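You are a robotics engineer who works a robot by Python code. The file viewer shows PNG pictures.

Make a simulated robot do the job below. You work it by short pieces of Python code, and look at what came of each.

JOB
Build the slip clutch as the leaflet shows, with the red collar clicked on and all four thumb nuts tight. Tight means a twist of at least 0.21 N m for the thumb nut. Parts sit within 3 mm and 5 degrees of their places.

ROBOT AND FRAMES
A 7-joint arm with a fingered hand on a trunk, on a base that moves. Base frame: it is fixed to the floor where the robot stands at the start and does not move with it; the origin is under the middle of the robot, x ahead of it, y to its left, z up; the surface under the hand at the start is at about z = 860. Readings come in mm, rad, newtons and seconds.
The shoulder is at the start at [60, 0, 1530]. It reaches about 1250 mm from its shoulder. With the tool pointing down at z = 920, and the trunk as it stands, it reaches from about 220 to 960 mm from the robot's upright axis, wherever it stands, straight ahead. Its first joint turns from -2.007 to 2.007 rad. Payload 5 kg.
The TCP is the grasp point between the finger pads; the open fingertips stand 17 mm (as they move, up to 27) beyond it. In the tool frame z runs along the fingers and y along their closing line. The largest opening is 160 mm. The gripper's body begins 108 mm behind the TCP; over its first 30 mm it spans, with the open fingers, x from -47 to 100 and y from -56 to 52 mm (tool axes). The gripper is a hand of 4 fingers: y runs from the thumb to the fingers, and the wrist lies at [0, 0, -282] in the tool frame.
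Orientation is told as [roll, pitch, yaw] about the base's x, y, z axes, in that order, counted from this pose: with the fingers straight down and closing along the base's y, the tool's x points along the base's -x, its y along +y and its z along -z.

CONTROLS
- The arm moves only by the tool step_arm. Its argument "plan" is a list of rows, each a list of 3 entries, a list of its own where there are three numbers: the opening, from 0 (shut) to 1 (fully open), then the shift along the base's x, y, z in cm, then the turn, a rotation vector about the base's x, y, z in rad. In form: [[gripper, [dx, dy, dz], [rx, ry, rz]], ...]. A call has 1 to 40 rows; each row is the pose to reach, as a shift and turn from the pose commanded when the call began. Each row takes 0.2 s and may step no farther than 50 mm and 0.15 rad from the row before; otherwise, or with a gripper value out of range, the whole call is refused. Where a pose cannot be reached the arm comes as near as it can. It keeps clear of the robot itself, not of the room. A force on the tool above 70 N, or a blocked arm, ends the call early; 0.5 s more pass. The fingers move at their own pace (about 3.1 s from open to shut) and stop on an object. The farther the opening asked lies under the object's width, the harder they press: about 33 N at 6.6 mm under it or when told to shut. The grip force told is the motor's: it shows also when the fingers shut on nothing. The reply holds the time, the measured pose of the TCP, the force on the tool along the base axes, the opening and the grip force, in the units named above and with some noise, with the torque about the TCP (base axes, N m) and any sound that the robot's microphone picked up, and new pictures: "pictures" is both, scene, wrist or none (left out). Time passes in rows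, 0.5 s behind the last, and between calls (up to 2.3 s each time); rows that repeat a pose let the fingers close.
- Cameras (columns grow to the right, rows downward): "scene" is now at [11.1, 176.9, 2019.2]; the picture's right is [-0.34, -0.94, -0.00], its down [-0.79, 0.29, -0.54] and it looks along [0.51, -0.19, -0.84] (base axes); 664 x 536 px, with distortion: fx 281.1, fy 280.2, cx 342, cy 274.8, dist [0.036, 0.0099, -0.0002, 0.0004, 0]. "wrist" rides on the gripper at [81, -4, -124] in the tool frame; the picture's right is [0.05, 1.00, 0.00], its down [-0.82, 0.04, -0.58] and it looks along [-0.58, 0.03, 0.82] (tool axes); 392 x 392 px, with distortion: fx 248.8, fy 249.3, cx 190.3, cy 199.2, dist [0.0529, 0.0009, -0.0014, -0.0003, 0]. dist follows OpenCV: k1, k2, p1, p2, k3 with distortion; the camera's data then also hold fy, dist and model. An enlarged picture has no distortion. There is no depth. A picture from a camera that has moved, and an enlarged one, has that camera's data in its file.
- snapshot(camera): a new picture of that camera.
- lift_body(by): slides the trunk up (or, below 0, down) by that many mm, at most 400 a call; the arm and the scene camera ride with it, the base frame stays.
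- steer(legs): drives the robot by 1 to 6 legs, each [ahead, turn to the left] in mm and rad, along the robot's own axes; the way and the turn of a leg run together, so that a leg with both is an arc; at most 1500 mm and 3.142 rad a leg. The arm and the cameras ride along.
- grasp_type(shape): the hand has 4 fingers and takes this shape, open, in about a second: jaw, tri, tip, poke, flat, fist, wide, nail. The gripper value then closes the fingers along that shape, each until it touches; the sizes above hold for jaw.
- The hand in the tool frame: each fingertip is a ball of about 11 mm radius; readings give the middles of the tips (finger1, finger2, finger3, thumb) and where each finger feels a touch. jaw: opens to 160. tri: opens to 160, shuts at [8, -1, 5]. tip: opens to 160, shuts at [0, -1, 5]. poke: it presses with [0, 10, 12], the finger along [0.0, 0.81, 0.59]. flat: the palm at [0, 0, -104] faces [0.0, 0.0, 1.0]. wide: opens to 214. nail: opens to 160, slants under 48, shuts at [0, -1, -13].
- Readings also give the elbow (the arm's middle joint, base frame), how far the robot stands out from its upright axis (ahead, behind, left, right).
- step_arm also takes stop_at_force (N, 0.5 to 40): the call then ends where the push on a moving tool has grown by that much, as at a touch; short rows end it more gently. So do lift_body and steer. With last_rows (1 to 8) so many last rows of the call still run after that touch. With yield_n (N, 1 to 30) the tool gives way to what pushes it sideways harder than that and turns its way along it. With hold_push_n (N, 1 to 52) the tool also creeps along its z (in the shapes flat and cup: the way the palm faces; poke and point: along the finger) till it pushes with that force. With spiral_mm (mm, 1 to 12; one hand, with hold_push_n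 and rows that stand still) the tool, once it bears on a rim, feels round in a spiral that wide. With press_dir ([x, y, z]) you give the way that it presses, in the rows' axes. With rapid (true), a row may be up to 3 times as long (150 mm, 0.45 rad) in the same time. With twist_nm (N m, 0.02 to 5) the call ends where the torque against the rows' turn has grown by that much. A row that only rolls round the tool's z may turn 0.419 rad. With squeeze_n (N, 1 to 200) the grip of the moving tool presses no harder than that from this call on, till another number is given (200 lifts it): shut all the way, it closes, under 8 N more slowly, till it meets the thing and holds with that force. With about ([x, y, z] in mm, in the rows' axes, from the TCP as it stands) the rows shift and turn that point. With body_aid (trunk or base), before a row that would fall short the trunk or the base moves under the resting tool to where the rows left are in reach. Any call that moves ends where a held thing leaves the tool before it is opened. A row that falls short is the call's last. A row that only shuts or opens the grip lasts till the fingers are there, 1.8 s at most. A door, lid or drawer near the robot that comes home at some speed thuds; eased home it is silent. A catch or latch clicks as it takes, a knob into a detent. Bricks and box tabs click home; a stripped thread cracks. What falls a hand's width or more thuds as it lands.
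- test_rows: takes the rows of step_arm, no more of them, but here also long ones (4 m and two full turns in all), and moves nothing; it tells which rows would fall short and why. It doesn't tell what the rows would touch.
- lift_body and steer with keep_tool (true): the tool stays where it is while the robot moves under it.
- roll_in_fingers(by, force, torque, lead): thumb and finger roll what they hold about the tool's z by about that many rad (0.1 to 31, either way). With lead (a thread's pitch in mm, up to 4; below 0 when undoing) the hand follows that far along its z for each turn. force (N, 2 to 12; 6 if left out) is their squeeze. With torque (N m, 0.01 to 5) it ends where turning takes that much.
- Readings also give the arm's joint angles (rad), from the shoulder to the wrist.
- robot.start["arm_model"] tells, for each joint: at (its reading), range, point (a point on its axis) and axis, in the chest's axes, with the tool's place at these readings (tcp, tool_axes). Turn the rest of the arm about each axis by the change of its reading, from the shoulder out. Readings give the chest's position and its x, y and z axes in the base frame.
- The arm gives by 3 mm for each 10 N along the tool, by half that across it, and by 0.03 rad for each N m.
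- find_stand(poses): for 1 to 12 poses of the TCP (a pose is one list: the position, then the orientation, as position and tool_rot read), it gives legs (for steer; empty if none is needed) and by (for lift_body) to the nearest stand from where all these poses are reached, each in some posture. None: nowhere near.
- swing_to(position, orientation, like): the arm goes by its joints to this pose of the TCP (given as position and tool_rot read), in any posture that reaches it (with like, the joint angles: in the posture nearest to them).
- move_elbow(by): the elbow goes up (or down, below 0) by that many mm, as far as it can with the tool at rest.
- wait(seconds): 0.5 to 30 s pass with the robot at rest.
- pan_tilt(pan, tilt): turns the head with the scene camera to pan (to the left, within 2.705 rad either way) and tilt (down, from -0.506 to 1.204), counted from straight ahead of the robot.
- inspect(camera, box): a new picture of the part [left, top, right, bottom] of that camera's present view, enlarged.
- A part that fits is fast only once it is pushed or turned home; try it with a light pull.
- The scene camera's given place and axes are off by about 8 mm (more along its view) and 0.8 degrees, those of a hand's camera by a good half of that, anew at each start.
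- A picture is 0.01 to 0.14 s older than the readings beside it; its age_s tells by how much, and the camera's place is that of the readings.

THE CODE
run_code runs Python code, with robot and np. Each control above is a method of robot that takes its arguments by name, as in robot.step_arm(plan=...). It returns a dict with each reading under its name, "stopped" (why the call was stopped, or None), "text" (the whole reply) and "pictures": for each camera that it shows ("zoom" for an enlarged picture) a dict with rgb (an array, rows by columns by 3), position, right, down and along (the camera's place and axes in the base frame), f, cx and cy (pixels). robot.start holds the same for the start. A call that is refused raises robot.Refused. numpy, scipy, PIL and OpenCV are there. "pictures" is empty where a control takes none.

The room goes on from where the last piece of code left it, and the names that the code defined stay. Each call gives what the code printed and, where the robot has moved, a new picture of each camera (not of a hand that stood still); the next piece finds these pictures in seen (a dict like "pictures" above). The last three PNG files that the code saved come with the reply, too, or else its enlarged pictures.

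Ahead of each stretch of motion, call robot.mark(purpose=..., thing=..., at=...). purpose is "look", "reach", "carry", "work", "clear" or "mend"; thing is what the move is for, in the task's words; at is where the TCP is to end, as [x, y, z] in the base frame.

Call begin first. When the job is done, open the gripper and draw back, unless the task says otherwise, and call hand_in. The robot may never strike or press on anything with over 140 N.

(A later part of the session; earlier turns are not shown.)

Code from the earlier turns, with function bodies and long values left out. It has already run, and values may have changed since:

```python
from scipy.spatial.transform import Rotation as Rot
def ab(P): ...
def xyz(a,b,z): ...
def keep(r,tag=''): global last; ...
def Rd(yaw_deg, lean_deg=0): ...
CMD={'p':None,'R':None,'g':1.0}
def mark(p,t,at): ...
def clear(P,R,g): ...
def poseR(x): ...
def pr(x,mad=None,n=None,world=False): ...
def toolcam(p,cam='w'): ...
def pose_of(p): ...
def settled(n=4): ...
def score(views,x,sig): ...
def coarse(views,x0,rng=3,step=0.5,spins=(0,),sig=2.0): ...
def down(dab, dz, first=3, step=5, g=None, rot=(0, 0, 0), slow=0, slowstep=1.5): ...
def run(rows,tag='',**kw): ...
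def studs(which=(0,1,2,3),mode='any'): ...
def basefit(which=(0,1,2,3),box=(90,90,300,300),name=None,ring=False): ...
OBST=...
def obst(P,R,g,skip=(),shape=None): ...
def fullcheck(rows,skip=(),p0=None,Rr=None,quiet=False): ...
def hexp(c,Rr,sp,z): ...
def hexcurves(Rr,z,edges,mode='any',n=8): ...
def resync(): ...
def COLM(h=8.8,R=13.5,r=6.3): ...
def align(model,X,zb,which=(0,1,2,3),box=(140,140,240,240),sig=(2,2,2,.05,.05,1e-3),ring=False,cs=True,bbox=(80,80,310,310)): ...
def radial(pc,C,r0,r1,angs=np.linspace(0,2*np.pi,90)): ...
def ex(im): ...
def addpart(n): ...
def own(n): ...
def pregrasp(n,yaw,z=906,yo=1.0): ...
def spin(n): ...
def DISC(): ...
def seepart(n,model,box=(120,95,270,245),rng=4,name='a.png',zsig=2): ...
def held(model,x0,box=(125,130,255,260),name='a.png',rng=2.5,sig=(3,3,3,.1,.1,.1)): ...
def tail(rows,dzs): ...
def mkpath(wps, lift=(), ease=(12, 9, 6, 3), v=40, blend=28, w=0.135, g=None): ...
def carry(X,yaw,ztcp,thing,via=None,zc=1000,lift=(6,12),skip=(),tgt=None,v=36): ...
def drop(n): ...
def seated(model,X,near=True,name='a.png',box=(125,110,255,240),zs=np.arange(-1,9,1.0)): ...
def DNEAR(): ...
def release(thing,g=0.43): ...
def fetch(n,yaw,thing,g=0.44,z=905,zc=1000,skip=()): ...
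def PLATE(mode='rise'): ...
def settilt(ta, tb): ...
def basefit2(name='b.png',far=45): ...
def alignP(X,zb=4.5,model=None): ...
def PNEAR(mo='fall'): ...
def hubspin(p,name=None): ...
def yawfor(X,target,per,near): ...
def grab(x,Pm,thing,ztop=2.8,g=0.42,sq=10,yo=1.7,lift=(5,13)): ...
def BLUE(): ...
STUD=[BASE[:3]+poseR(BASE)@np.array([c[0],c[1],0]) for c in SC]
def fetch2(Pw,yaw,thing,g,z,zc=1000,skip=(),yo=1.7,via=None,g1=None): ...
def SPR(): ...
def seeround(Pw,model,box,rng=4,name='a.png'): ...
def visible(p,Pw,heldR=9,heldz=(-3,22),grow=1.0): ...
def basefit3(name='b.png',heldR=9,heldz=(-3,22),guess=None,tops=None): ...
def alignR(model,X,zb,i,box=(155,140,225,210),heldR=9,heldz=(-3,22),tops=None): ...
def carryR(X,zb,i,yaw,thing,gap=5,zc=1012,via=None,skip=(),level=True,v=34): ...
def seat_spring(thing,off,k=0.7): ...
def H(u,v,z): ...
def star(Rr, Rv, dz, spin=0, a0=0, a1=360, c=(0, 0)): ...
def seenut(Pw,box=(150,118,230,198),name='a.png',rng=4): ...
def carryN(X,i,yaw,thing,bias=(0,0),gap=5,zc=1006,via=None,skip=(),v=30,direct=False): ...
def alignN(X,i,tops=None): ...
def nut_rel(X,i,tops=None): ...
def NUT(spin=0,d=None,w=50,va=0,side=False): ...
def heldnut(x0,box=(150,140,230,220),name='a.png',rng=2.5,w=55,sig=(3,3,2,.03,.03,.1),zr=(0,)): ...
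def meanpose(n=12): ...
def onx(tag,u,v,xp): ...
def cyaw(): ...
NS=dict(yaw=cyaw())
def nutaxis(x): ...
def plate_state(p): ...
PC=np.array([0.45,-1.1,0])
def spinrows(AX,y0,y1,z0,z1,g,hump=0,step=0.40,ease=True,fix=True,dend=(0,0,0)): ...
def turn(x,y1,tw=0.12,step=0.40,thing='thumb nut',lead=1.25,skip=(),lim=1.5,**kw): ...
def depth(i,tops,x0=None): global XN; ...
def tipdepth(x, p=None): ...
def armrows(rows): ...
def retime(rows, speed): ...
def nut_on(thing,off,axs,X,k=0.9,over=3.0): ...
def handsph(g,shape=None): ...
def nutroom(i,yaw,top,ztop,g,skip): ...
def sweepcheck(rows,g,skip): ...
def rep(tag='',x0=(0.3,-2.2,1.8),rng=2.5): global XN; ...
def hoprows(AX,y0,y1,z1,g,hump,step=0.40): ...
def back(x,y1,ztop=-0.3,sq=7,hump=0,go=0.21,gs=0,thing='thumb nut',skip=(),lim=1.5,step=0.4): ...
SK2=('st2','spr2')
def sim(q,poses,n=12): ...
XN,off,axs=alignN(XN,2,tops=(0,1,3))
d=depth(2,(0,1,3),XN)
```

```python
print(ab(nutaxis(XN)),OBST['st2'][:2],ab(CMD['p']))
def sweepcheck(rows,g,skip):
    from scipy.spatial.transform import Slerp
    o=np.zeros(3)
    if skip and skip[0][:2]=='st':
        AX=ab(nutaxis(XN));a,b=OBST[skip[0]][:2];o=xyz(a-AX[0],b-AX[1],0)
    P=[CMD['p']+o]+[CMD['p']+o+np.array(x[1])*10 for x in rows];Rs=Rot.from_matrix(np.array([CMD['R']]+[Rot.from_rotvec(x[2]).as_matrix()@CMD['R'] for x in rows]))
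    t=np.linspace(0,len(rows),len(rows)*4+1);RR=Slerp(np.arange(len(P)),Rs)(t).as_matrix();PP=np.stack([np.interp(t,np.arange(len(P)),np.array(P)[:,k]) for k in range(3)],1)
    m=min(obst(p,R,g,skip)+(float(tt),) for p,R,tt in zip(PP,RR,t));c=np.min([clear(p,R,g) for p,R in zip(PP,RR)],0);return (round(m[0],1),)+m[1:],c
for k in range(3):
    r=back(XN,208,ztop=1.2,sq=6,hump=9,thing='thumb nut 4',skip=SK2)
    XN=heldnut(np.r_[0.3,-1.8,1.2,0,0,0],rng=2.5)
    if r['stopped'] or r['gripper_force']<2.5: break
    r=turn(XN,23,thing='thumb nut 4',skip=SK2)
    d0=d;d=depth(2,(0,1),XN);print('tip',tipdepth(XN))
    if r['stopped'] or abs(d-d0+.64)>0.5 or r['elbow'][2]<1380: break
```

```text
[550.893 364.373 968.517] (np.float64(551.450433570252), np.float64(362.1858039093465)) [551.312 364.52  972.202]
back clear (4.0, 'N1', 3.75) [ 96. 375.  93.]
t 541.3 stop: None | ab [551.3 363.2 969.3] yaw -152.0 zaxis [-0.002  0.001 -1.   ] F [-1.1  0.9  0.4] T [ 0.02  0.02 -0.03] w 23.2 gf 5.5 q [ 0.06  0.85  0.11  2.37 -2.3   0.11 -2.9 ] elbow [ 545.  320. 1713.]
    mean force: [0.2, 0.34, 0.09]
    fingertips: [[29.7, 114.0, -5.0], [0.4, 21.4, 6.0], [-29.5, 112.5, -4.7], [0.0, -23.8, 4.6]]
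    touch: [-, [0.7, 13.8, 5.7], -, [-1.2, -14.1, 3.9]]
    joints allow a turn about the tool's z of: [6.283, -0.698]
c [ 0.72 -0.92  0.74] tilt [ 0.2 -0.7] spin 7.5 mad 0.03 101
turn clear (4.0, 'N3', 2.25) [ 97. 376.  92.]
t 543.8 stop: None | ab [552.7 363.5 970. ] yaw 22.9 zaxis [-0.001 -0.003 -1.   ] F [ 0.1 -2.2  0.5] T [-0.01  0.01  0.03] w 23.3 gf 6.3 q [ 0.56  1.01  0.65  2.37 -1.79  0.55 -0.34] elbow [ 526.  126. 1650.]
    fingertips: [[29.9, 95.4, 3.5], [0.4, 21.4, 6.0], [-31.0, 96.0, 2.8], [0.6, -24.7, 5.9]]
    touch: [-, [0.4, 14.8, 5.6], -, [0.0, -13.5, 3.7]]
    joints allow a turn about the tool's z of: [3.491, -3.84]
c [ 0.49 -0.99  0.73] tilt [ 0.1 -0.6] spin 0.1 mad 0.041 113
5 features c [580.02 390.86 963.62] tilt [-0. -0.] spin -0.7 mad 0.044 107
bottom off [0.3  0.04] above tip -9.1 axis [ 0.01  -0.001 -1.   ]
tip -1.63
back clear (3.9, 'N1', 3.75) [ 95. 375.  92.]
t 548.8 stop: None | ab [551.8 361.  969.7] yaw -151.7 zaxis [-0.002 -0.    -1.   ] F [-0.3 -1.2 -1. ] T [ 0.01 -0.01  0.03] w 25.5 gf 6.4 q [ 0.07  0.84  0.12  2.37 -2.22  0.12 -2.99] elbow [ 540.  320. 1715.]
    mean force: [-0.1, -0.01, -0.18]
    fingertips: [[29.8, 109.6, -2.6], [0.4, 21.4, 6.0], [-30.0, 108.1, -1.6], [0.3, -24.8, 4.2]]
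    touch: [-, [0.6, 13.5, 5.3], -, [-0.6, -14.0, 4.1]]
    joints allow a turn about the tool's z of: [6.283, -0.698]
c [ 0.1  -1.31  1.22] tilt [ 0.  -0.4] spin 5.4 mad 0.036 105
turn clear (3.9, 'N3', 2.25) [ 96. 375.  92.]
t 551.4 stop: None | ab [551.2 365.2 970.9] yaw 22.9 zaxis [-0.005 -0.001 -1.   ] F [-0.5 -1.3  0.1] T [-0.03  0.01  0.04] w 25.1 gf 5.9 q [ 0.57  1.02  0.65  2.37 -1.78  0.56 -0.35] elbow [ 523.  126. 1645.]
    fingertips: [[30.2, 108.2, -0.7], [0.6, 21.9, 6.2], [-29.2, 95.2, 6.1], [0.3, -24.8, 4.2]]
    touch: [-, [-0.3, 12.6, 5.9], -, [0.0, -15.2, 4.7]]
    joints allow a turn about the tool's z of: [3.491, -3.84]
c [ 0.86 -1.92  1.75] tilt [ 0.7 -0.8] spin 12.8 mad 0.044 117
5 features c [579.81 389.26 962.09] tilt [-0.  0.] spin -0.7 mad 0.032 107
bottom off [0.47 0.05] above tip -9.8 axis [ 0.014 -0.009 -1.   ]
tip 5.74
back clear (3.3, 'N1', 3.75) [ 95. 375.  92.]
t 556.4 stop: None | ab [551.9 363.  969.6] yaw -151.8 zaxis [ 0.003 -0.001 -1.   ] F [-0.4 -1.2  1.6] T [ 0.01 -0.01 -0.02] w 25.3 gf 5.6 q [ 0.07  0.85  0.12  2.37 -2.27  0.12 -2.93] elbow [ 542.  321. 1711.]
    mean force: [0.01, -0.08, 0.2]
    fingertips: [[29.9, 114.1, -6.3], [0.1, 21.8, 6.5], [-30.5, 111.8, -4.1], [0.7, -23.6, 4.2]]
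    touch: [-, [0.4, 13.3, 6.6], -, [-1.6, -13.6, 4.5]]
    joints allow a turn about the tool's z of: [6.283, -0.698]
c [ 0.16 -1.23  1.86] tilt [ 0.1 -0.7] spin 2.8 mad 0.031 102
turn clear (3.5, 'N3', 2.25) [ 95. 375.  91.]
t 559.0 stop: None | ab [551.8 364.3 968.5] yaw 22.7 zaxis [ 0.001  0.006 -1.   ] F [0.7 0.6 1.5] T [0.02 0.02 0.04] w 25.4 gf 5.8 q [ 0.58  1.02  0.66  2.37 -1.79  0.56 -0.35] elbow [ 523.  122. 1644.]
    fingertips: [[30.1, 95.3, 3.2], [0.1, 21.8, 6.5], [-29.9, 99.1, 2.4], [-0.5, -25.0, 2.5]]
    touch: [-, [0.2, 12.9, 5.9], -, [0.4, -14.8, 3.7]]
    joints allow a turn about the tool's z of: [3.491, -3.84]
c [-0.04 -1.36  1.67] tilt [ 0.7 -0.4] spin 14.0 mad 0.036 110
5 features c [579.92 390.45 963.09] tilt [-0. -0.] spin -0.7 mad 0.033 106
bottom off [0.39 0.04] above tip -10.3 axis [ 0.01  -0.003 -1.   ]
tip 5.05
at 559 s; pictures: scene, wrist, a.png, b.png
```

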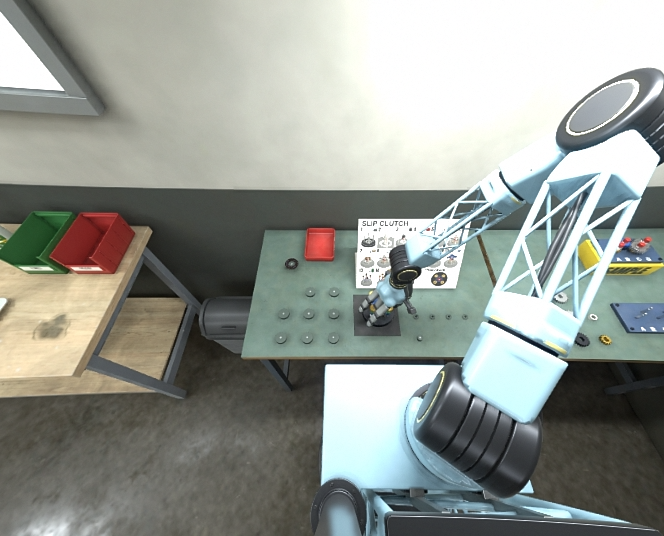

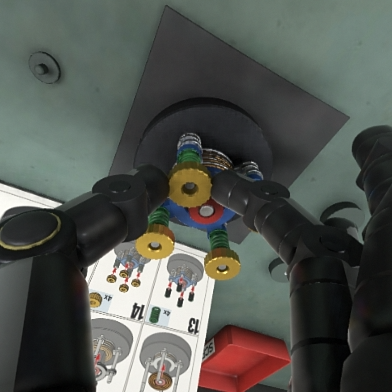

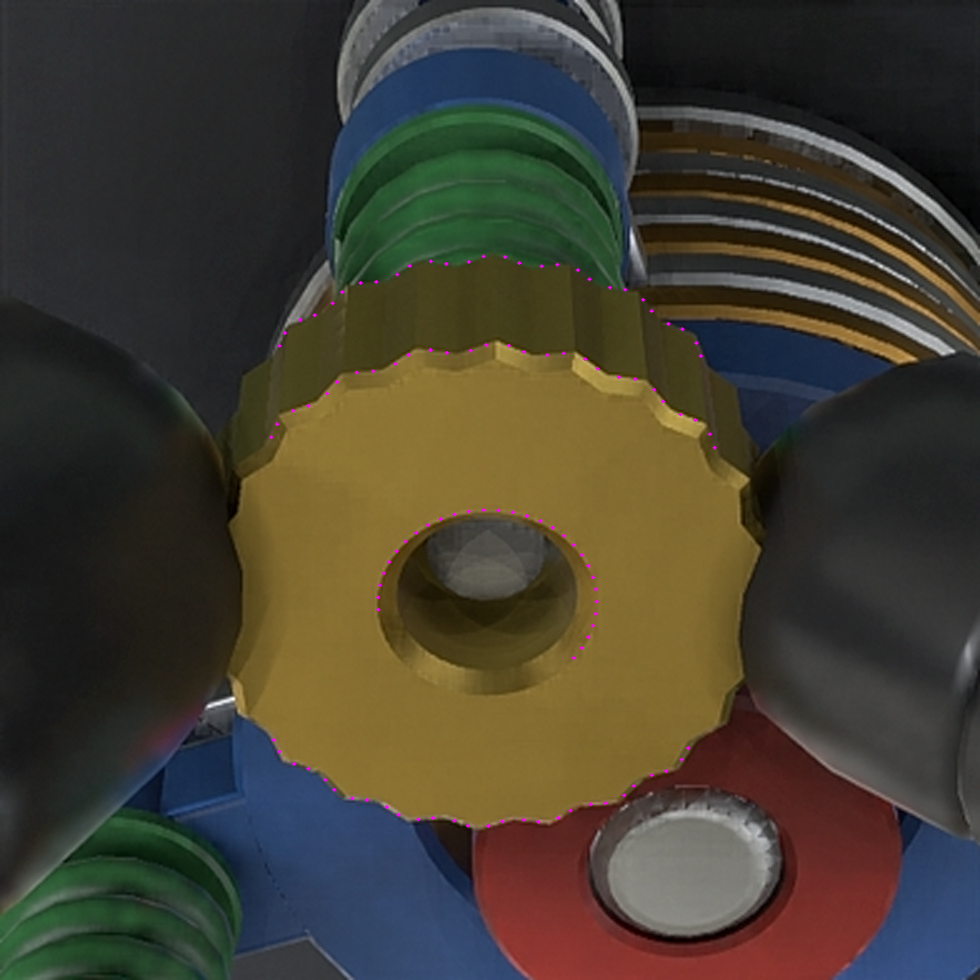

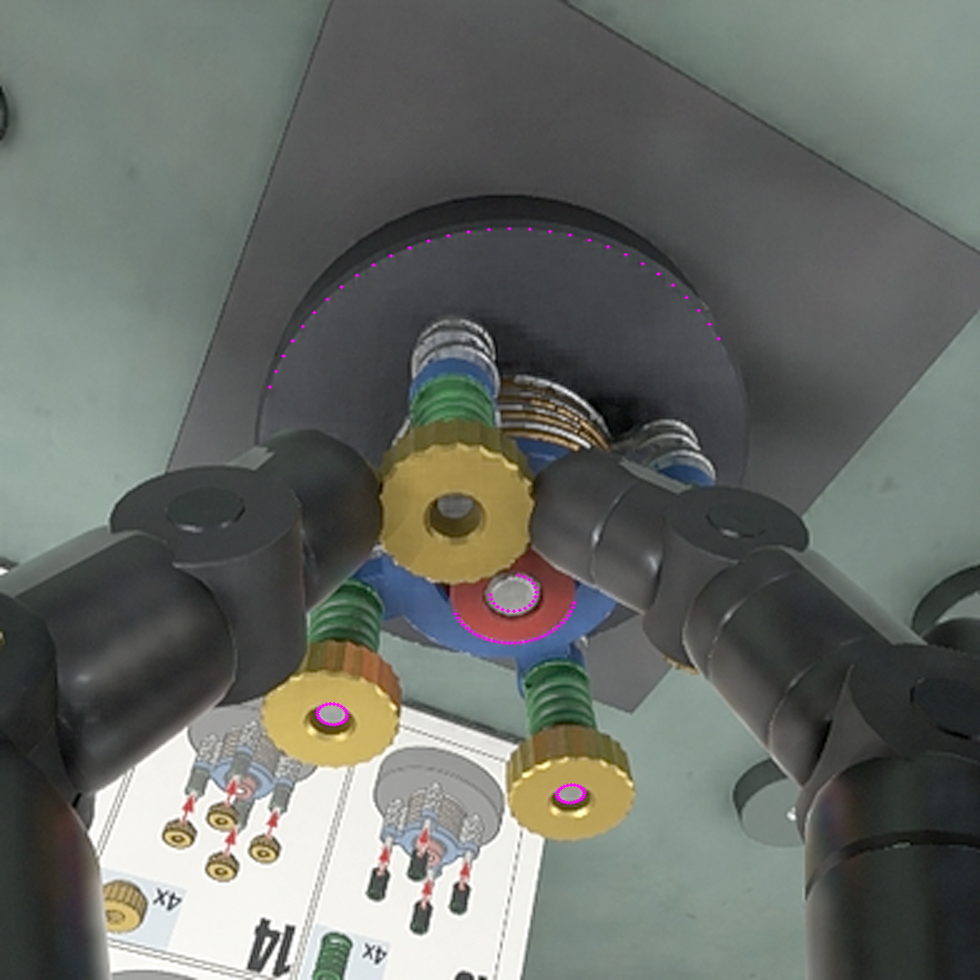

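```python
for k in range(4):
    r=back(XN,206,ztop=1.4,sq=6 if k<3 else 8,hump=10,thing='thumb nut 4',skip=SK2)
    XN=heldnut(np.r_[0.3,-1.6,1.4,0,0,0],rng=2.5)
    if r['stopped'] or r['gripper_force']<2.5: break
    r=turn(XN,24,tw=0.11,step=0.4 if k<3 else 0.3,thing='thumb nut 4',skip=SK2)
    d0=d;d=depth(2,(0,1),XN);print('tip',tipdepth(XN))
    if r['stopped'] or abs(d-d0+.64)>0.5 or r['elbow'][2]<1380: break
print(NS['yaw'])
```

```text
back clear (3.4, 'N1', 3.75) [ 97. 375.  91.]
t 563.9 stop: None | ab [551.6 361.1 969. ] yaw -153.9 zaxis [ 0.001 -0.    -1.   ] F [ 0.   0.  -0.3] T [-0.02 -0.   -0.03] w 24.7 gf 5.5 q [ 0.06  0.85  0.11  2.37 -2.31  0.11 -2.86] elbow [ 543.  325. 1710.]
    mean force: [0.0, -0.01, -0.01]
    fingertips: [[30.0, 110.2, -2.0], [0.0, 20.6, 6.4], [-29.7, 106.7, -0.9], [-0.2, -25.0, 4.4]]
    touch: [-, [1.0, 13.2, 5.2], -, [-0.5, -15.3, 4.1]]
    joints allow a turn about the tool's z of: [6.283, -0.698]
c [ 0.34 -1.99  0.5 ] tilt [-0.  -0.5] spin 2.3 mad 0.033 109
turn clear (3.3, 'N1', 6.5) [ 98. 375.  90.]
t 566.4 stop: None | ab [552.1 365.  967.1] yaw 24.0 zaxis [-0.005  0.001 -1.   ] F [-1.8 -1.5  0. ] T [0.07 0.   0.03] w 24.4 gf 5.5 q [ 0.57  1.02  0.66  2.37 -1.79  0.56 -0.37] elbow [ 524.  125. 1645.]
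    fingertips: [[30.4, 94.3, 3.1], [0.0, 20.6, 6.4], [-30.1, 103.9, -0.1], [-0.2, -25.0, 4.4]]
    touch: [-, [0.4, 13.2, 5.7], -, [0.4, -13.8, 4.3]]
    joints allow a turn about the tool's z of: [3.491, -3.84]
c [ 0.79 -1.92  0.54] tilt [ 0.6 -0.8] spin 13.7 mad 0.041 116
5 features c [580.55 389.97 962.16] tilt [-0.  0.] spin -0.7 mad 0.037 109
bottom off [0.34 0.04] above tip -10.8 axis [ 0.01  -0.003 -1.   ]
tip 4.43
back clear (3.5, 'N1', 3.75) [ 98. 375.  90.]
t 571.2 stop: None | ab [551.4 361.8 967.4] yaw -153.9 zaxis [ 0.003  0.005 -1.   ] F [ 0.2 -1.  -0.3] T [-0.   -0.01 -0.01] w 25.3 gf 6.1 q [ 0.09  0.85  0.15  2.37 -2.21  0.13 -2.97] elbow [ 542.  312. 1710.]
    mean force: [-0.15, -0.31, -0.04]
    fingertips: [[30.1, 114.0, -6.0], [0.0, 20.6, 6.4], [-30.1, 112.7, -5.6], [-0.2, -25.0, 4.4]]
    touch: [-, [0.6, 13.7, 5.5], -, [-0.6, -14.5, 4.4]]
    joints allow a turn about the tool's z of: [6.283, -0.698]
c [ 0.49 -1.62  1.77] tilt [-0.2 -0.7] spin 0.5 mad 0.036 101
turn clear (3.4, 'N1', 6.5) [ 98. 375.  90.]
t 573.8 stop: None | ab [551.7 364.2 968.3] yaw 23.8 zaxis [-0.002  0.002 -1.   ] F [-0.  -1.6  0.9] T [0.05 0.02 0.03] w 24.2 gf 5.8 q [ 0.58  1.03  0.66  2.37 -1.79  0.57 -0.36] elbow [ 526.  120. 1644.]
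    fingertips: [[29.3, 94.4, 3.9], [0.0, 20.6, 6.4], [-29.2, 95.3, 3.9], [-0.2, -25.0, 4.4]]
    touch: [-, [0.7, 12.8, 5.9], -, [-0.6, -14.8, 3.7]]
    joints allow a turn about the tool's z of: [3.491, -3.84]
c [ 0.55 -2.02  1.78] tilt [ 0.5 -0.7] spin 12.6 mad 0.031 118
5 features c [580.87 389.15 963.47] tilt [-0.  0.] spin -0.8 mad 0.023 103
bottom off [0.35 0.06] above tip -11.5 axis [ 0.011 -0.003 -1.   ]
tip 3.77
back clear (3.0, 'N1', 3.75) [ 97. 375.  90.]
t 578.6 stop: None | ab [551.7 362.3 967.6] yaw -154.0 zaxis [-0.001  0.002 -1.   ] F [ 0.1 -0.1 -0.8] T [ 0.01  0.01 -0.01] w 24.3 gf 5.6 q [ 0.08  0.86  0.13  2.37 -2.23  0.13 -2.94] elbow [ 542.  315. 1711.]
    mean force: [0.06, -0.04, 0.24]
    fingertips: [[30.0, 115.2, -6.8], [0.0, 20.6, 6.4], [-29.2, 108.4, -1.1], [0.5, -26.7, 3.9]]
    touch: [-, [-0.4, 11.4, 6.1], -, [0.5, -14.6, 4.1]]
    joints allow a turn about the tool's z of: [6.283, -0.698]
c [ 0.31 -2.41  0.83] tilt [ 0.1 -0.6] spin -0.2 mad 0.031 101
turn clear (2.9, 'N1', 6.5) [ 97. 375.  89.]
t 581.2 stop: None | ab [551.2 365.2 967.4] yaw 24.2 zaxis [-0.001  0.001 -1.   ] F [0.5 0.9 0.7] T [ 0.01  0.04 -0.04] w 22.9 gf 6.0 q [ 0.59  1.04  0.67  2.37 -1.8   0.58 -0.36] elbow [ 525.  118. 1640.]
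    fingertips: [[29.5, 99.8, 2.8], [0.0, 20.3, 7.1], [-29.6, 100.2, 2.8], [0.4, -25.3, 4.2]]
    touch: [-, [-0.4, 12.3, 7.4], -, [0.5, -15.2, 4.3]]
    joints allow a turn about the tool's z of: [3.665, -3.84]
c [ 0.   -2.04  0.95] tilt [ 0.5 -0.5] spin 12.5 mad 0.043 118
5 features c [580.75 389.83 963.15] tilt [-0.  0.] spin -0.7 mad 0.045 106
bottom off [0.24 0.12] above tip -12.0 axis [ 0.009 -0.005 -1.   ]
tip 3.14
back clear (2.9, 'N1', 3.75) [ 97. 375.  89.]
t 586.2 stop: None | ab [551.9 361.7 967.4] yaw -153.8 zaxis [-0.001 -0.003 -1.   ] F [ 0.1 -0.4  0.5] T [0.02 0.   0.  ] w 23.9 gf 7.6 q [ 0.08  0.85  0.14  2.37 -2.19  0.13 -2.99] elbow [ 544.  314. 1710.]
    mean force: [-0.15, -0.33, -0.06]
    fingertips: [[30.0, 108.9, -4.0], [0.0, 21.1, 5.3], [-30.3, 112.1, -4.8], [0.4, -25.3, 4.2]]
    touch: [-, [-0.6, 12.8, 6.1], -, [-0.2, -13.4, 3.9]]
    joints allow a turn about the tool's z of: [6.283, -0.698]
c [ 0.44 -1.67  1.74] tilt [-0.  -0.5] spin 14.5 mad 0.031 96
turn clear (2.8, 'N1', 7.75) [ 97. 375.  89.]
t 589.0 stop: None | ab [552.1 364.5 966.3] yaw 24.0 zaxis [-0.001 -0.    -1.   ] F [-0.2 -0.5  0.7] T [0.03 0.02 0.06] w 23.3 gf 8.0 q [ 0.59  1.04  0.68  2.37 -1.79  0.59 -0.37] elbow [ 520.  111. 1640.]
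    fingertips: [[30.1, 97.5, 4.0], [0.0, 21.1, 5.3], [-30.7, 94.7, 3.6], [0.4, -25.3, 4.2]]
    touch: [-, [-0.8, 12.5, 6.7], -, [1.1, -15.1, 4.0]]
    joints allow a turn about the tool's z of: [3.665, -3.84]
c [ 0.57 -1.91  1.86] tilt [ 0.4 -0.7] spin 11.0 mad 0.037 118
5 features c [580.44 389.41 961.97] tilt [ 0. -0.] spin -0.9 mad 0.042 109
bottom off [ 0.35 -0.03] above tip -12.8 axis [ 0.011 -0.002 -1.   ]
tip 2.46
23.999999999999982
at 589 s; pictures: scene, wrist, a.png, b.png
```

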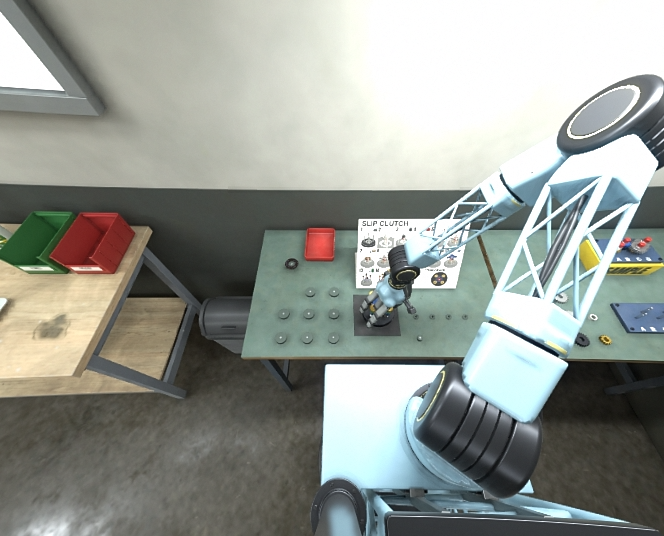

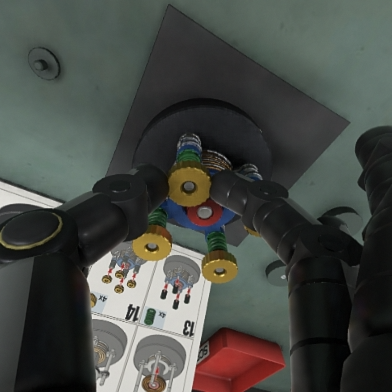

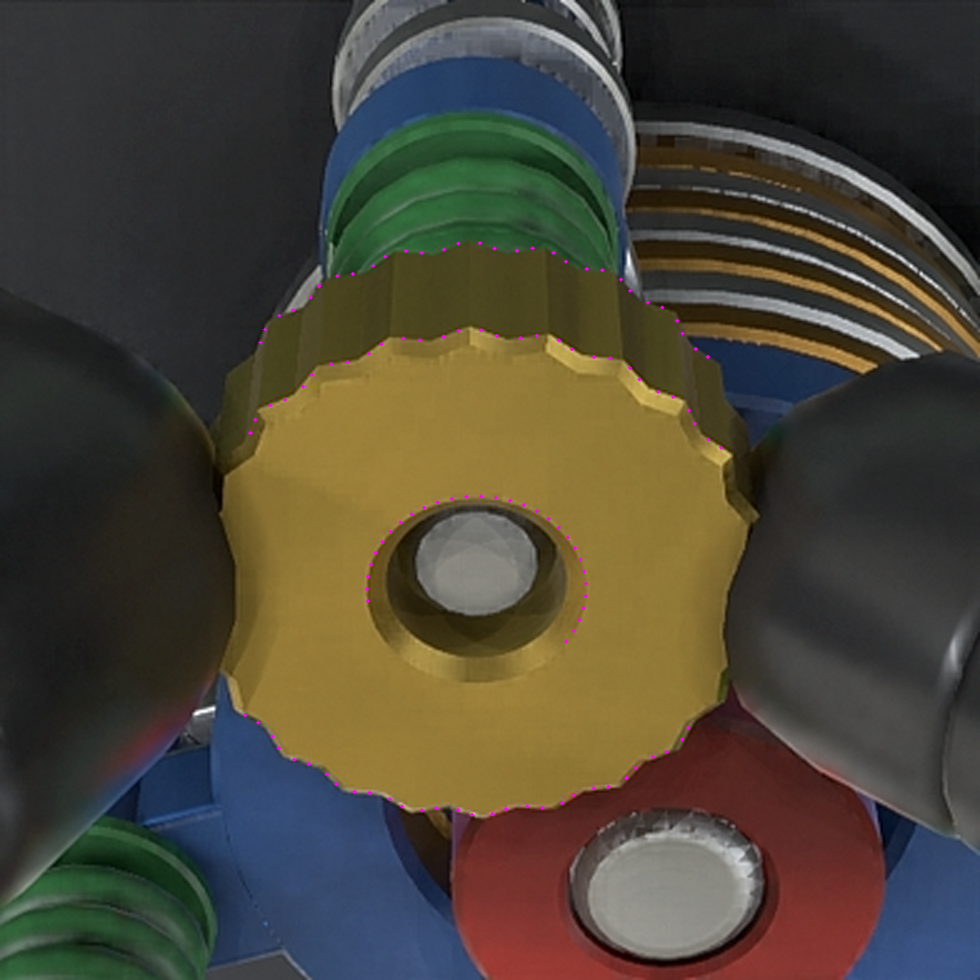

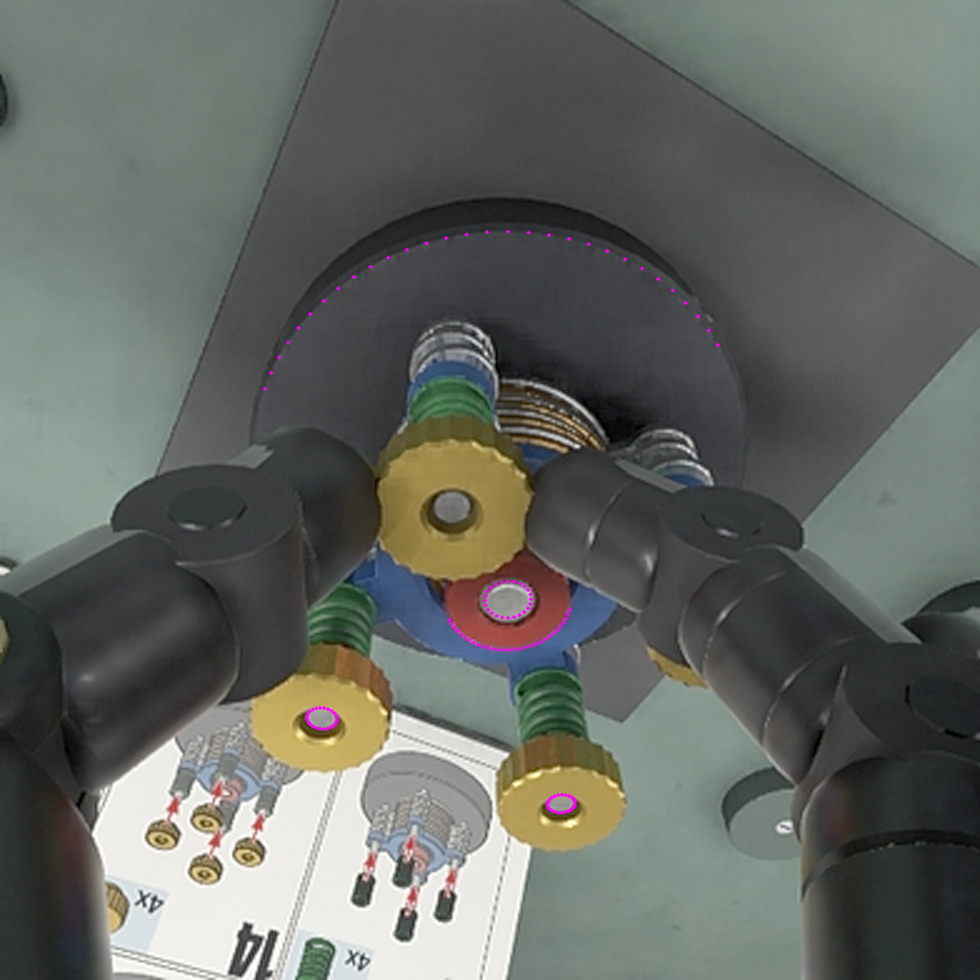

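```python
def tighten(y1,thing,skip,tw=0.29,step=0.09,lim=1.0):
    y0=NS['yaw'];AX=nutaxis(XN);p0=CMD['p'];A=np.radians(y0-y1);n=int(np.ceil(A/step));rows=[]
    for t in np.linspace(0,1,n+1)[1:]:
        Rz=Rot.from_rotvec([0,0,-A*t]);P=AX+Rz.apply(p0-AX)-[0,0,1.25*A*t/2/np.pi]
        rows.append([0,[float(v) for v in (P-p0)/10],[0,0,float(-A*t)]])
    m,c=sweepcheck(rows,0.14,skip);print('turn clear',m,c.round(0))
    if m[0]<lim or c[0]<3: raise Exception('sweep not clear')
    mark('work',thing,p0+np.array(rows[-1][1])*10);r=run(rows,thing+' tighten',twist_nm=tw)
    y=cyaw();NS['yaw']=y+360*round(((y0+y1)/2-y)/360);print('hand turned %.0f deg'%(y0-NS['yaw']));return r
def rep(tag='',x0=None,rng=3):
    global XN
    XN=heldnut(np.r_[(0.2,-1.8,0) if x0 is None else x0,0,0,0],rng=rng);t=tipdepth(XN);y=cyaw()
    print(tag,'tip under top',t,'nut angle mod 15: %.1f'%((np.degrees(XN[5])-y)%15),'Tz %.3f'%last['wrist_torque'][2]);return t
rep('before',XN[:3],1)
r=back(XN,155,ztop=0.0,sq=32,hump=10,thing='thumb nut 4',skip=SK2)
rep('gripped')
r=tighten(24,'thumb nut 4',SK2)
rep('turned')
```

```text
c [ 0.57 -1.92  1.85] tilt [ 0.3 -0.7] spin 10.9 mad 0.04 117
before tip under top 2.47 nut angle mod 15: 1.9 Tz 0.060
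back clear (2.0, 'N1', 4.0) [138. 381.  87.]
t 594.1 stop: None | ab [552.2 363.  965.1] yaw 155.1 zaxis [ 0.001  0.    -1.   ] F [-0.4 -0.6 -0.2] T [-0.05  0.02 -0.07] w 23.8 gf 31.7 q [ 0.26  0.89  0.33  2.37 -1.92  0.27 -2.42] elbow [ 544.  247. 1694.]
    mean force: [-0.31, 0.06, 0.09]
    fingertips: [[30.1, 95.5, 4.2], [-0.2, 19.8, 6.0], [-29.8, 99.1, 2.8], [-0.6, -23.4, 3.6]]
    touch: [-, [0.4, 12.5, 5.9], -, [-0.7, -13.8, 3.0]]
    joints allow a turn about the tool's z of: [5.934, -1.571]
c [-0.2  -1.49 -0.22] tilt [ 0.4 -0.6] spin 5.7 mad 0.034 114
gripped tip under top 2.45 nut angle mod 15: 0.7 Tz -0.070
turn clear (2.0, 'N1', 13.0) [135. 380.  87.]
t 601.0 stop: stopped in row 21: the torque grew by the amount asked; the commanded pose is now the measured one | ab [551.3 362.5 964.6] yaw 53.7 zaxis [-0.003 -0.002 -1.   ] F [-0.3 -0.1  0.1] T [0.01 0.03 0.21] w 23.7 gf 32.4 q [ 0.57  1.03  0.65  2.37 -1.8   0.56 -0.87] elbow [ 526.  124. 1642.]
    fingertips: [[29.8, 95.0, 5.2], [-0.2, 19.8, 6.0], [-30.7, 95.7, 5.2], [-0.6, -23.4, 3.6]]
    touch: [-, [-0.2, 13.0, 4.9], -, [0.9, -14.5, 2.9]]
    joints allow a turn about the tool's z of: [4.189, -3.316]
    stopped in row 21: the torque grew by the amount asked; the commanded pose is now the measured one
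hand turned 101 deg
c [-0.57 -1.54 -0.27] tilt [-0.1 -0.8] spin 11.4 mad 0.039 119
turned tip under top 2.21 nut angle mod 15: 2.7 Tz 0.210
at 601 s; pictures: scene, wrist, a.png
```

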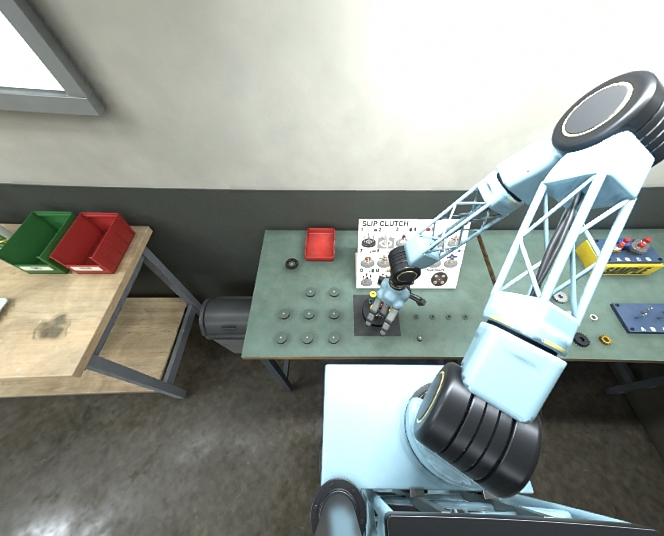

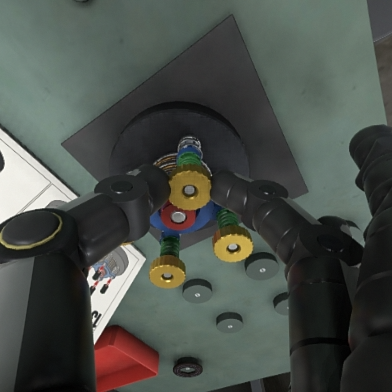

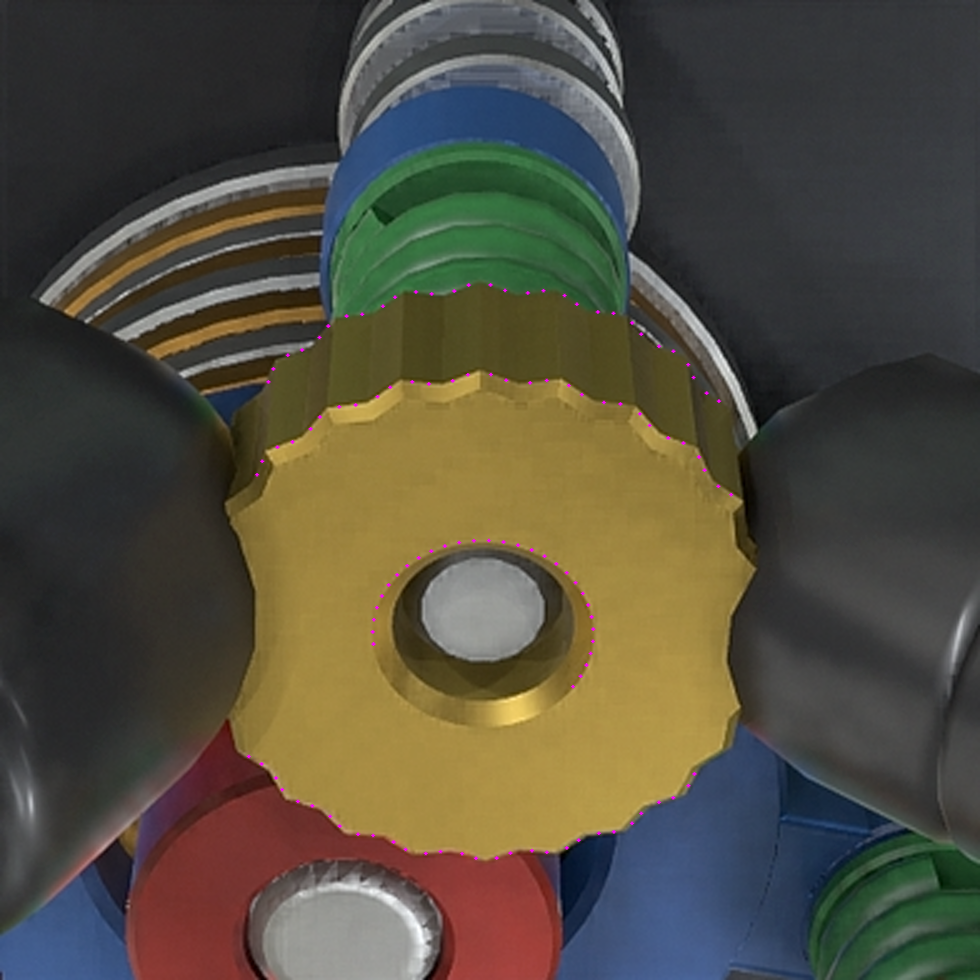

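```python
r=tighten(27,'thumb nut 4',SK2,tw=0.08,step=0.045)
rep('turned',XN[:3],1.5)
```

```text
turn clear (7.5, 'N3', 11.0) [142. 413.  88.]
t 602.0 stop: stopped in row 3: the torque grew by the amount asked; the commanded pose is now the measured one | ab [551.3 362.5 964.6] yaw 51.7 zaxis [-0.006  0.001 -1.   ] F [ 0.1 -1.  -1. ] T [0.07 0.04 0.16] w 23.8 gf 32.1 q [ 0.57  1.03  0.65  2.37 -1.8   0.56 -0.84] elbow [ 527.  125. 1642.]
    fingertips: [[29.8, 95.0, 5.2], [-0.2, 19.8, 6.0], [-30.7, 95.7, 5.2], [-0.6, -23.4, 3.6]]
    touch: [-, [0.1, 13.0, 5.4], -, [1.2, -14.4, 2.8]]
    joints allow a turn about the tool's z of: [4.014, -3.316]
    stopped in row 3: the torque grew by the amount asked; the commanded pose is now the measured one
hand turned 2 deg
c [-0.44 -1.5  -0.52] tilt [ 0.3 -0.7] spin 11.5 mad 0.046 116
turned tip under top 2.15 nut angle mod 15: 4.8 Tz 0.160
at 602 s; pictures: scene, wrist, a.png
```

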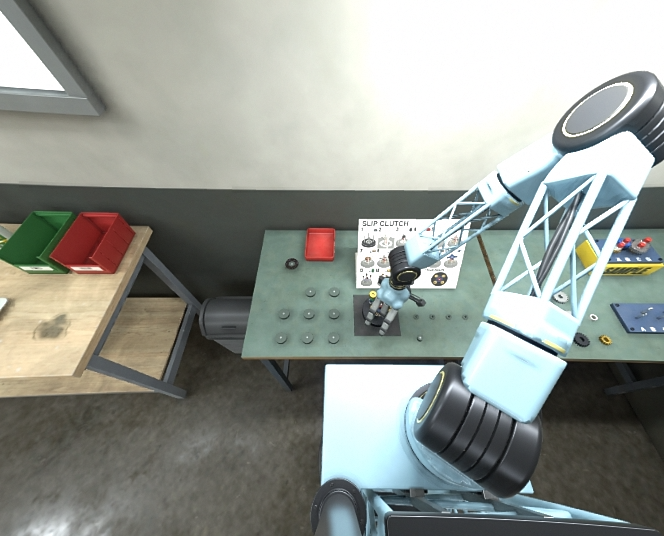

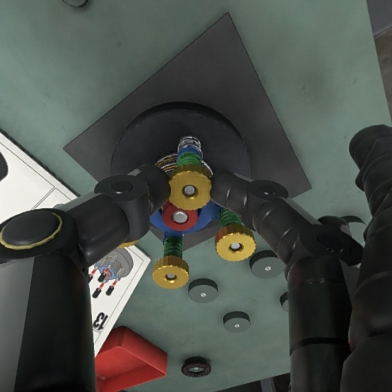

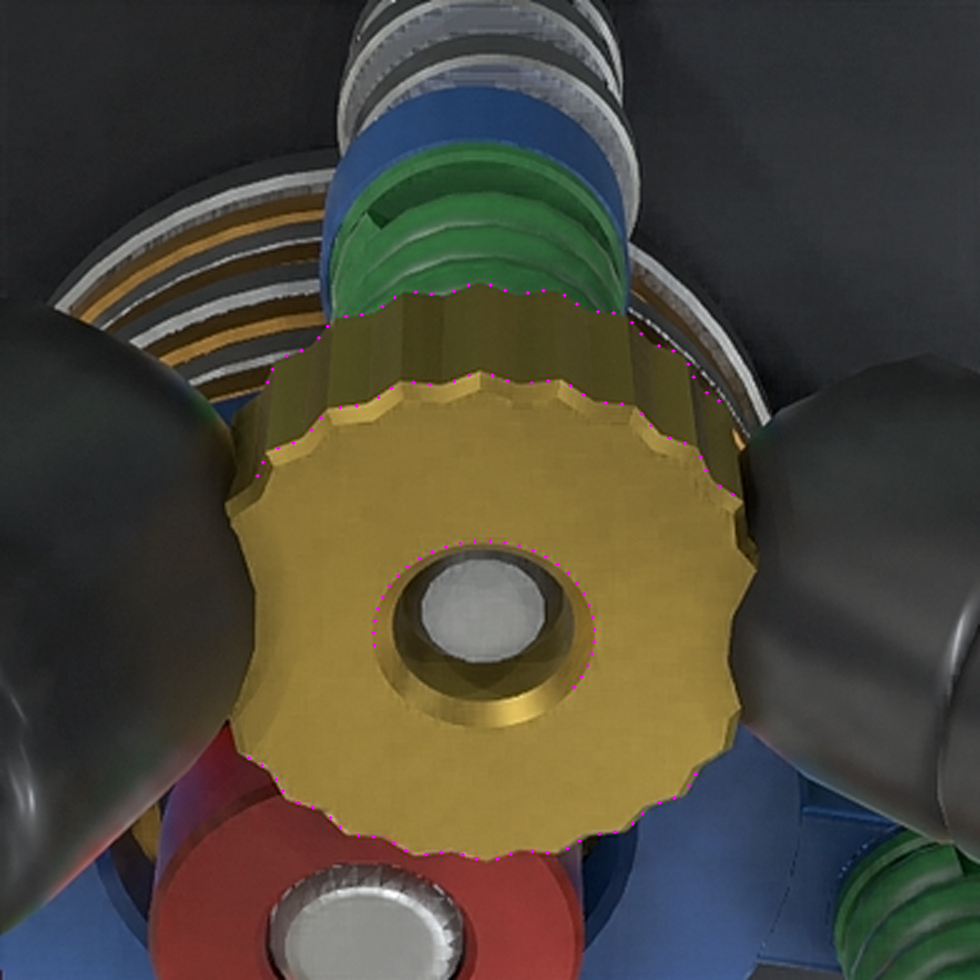

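```python
r=tighten(NS['yaw']-14,'thumb nut 4',SK2,tw=0.24,step=0.05)
Ts=[r['wrist_torque'][2]]
for k in range(2): Ts.append(keep(robot.wait(seconds=0.5),'read')['wrist_torque'][2])
print('torque',Ts)
rep('turned',XN[:3],1.5)
```

```text
turn clear (12.1, 'N1', 0.0) [143. 412.  88.]
t 604.0 stop: None | ab [551.5 362.7 964.6] yaw 37.9 zaxis [-0.007  0.004 -1.   ] F [-0.5 -0.3 -0.5] T [0.05 0.02 0.35] w 23.8 gf 32.5 q [ 0.6   1.05  0.68  2.37 -1.8   0.59 -0.62] elbow [ 524.  111. 1633.]
    fingertips: [[29.8, 95.0, 5.2], [-0.2, 19.8, 6.0], [-30.7, 95.7, 5.2], [-0.6, -23.4, 3.6]]
    touch: [-, [-0.9, 12.8, 4.4], -, [1.1, -14.2, 2.5]]
    joints allow a turn about the tool's z of: [3.84, -3.665]
hand turned 14 deg
torque [0.35, 0.36, 0.35]
c [-0.56 -1.45 -0.29] tilt [ 0.7 -0.8] spin 9.1 mad 0.042 114
turned tip under top 2.11 nut angle mod 15: 1.4 Tz 0.350
at 605 s; pictures: scene, wrist, a.png
```

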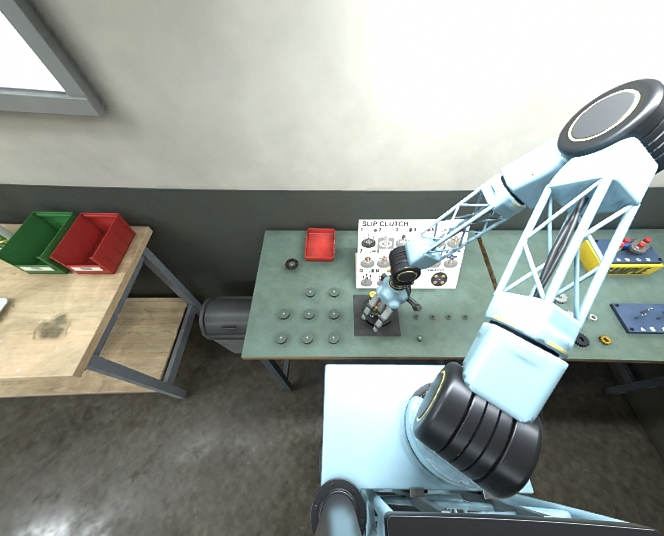

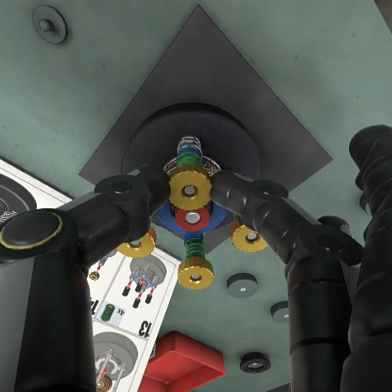

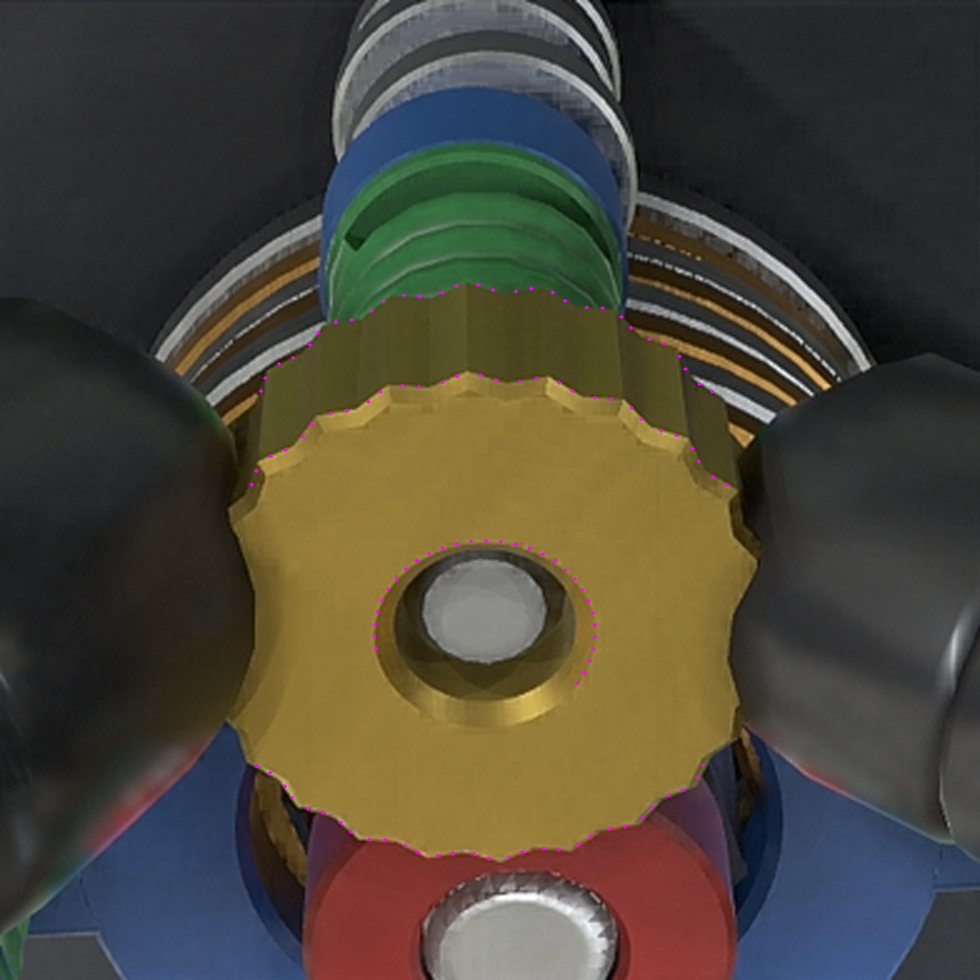

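```python
a,b,_,_=OBST['st2'];OBST['N2']=(a,b,14,965.1)
def hop(i,j,y1,thing0,thing,dtop=0.0,ztop=0.0,sq=32,go=0.215,shift=0.0):
    AX=nutaxis(XN);y0=NS['yaw'];p0=CMD['p'].copy();AX2=AX+STUD[j]-STUD[i]+[0,0,dtop];T=AX2-Rd(y1)@PC;T[2]=AX2[2]+ztop
    d0=CMD['R']@np.array([0,shift,0]);zc=AX[2]+25
    first=[[go,[float(v) for v in d0/10],[0,0,0]]]
    g0=CMD['g'];CMD['g']=go;CMD['p']=p0+d0
    try:
        Rm0=Rd(y0+0.12*(y1-y0)*min(1,40/max(1,abs(y1-y0))))
        rows=mkpath([(np.r_[CMD['p'][:2],zc+3],Rd(y0),go),(np.r_[T[:2],zc+3],Rd(y1),go),(T,Rd(y1),go)],lift=(5,),ease=(6,4,2),v=26,blend=9,w=0.14)
    finally: CMD['g']=g0;CMD['p']=p0
    rows=[[g,[float(v) for v in np.array(s)+d0/10],r] for g,s,r in rows]
    sk=('st%d'%i,'spr%d'%i,'st%d'%j,'spr%d'%j);m,c=sweepcheck(first+rows,go,sk+('N%d'%i,'N%d'%j));m2,_=sweepcheck(first+rows,go,sk);print(len(rows),'clear',m,m2,c.round(0))
    tt=robot.test_rows(plan=rows)['text'].split('\n')[0];print(tt)
    if m[0]<0.8 or m2[0]<0.5 or c[0]<5 or not tt.startswith('every'): raise Exception('hop not clear')
    mark('clear',thing0,p0+d0);run(first,thing0+' open')
    rows=[[g,[float(v) for v in np.array(s)-d0/10],r] for g,s,r in rows];rows+=[[go,rows[-1][1],rows[-1][2]],[0,rows[-1][1],rows[-1][2]]]
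    mark('reach',thing,T);r=run(rows,thing+' hop',squeeze_n=sq);NS['yaw']=y1;return r
r=hop(2,0,66,'thumb nut 4','thumb nut 3',dtop=0.2)
rep('gripped')
```

```text
11 clear (3.2, 'N3', 12.0) (2.3, 'N0', 10.5) [ 86. 353.  88.]
every row is in reach
t 606.5 stop: None | ab [551.5 362.6 964.7] yaw 37.4 zaxis [-0.005  0.005 -1.   ] F [-0.1  0.   0. ] T [0.   0.01 0.05] w 34.5 gf 0.1 q [ 0.6   1.05  0.68  2.37 -1.8   0.6  -0.61] elbow [ 524.  110. 1632.]
    mean force: [-0.08, 0.04, 0.23]
    fingertips: [[30.0, 118.1, -8.2], [-0.8, 27.2, 6.0], [-30.3, 116.2, -7.5], [0.0, -29.7, 3.5]]
    joints allow a turn about the tool's z of: [3.84, -3.665]
t 610.3 stop: None | ab [608.4 420.  965.3] yaw 65.3 zaxis [-0.    -0.003 -1.   ] F [1.6 0.1 0.2] T [0.02 0.05 0.07] w 22.9 gf 32.2 q [ 0.46  1.06  0.7   2.23 -1.61  0.6  -1.18] elbow [ 552.  164. 1629.]
    mean force: [0.31, -0.43, 0.02]
    fingertips: [[29.4, 113.2, -6.1], [0.0, 21.5, 5.3], [-29.9, 114.4, -5.7], [-0.4, -24.0, 4.0]]
    touch: [-, [-0.5, 12.9, 5.7], -, [1.1, -14.3, 3.6]]
    joints allow a turn about the tool's z of: [4.189, -1.745]
c [ 0.13 -2.24 -0.33] tilt [ 0.2 -0.6] spin 2.5 mad 0.04 117
gripped tip under top 2.36 nut angle mod 15: 11.5 Tz 0.070
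at 610 s; pictures: scene, wrist, a.png
```

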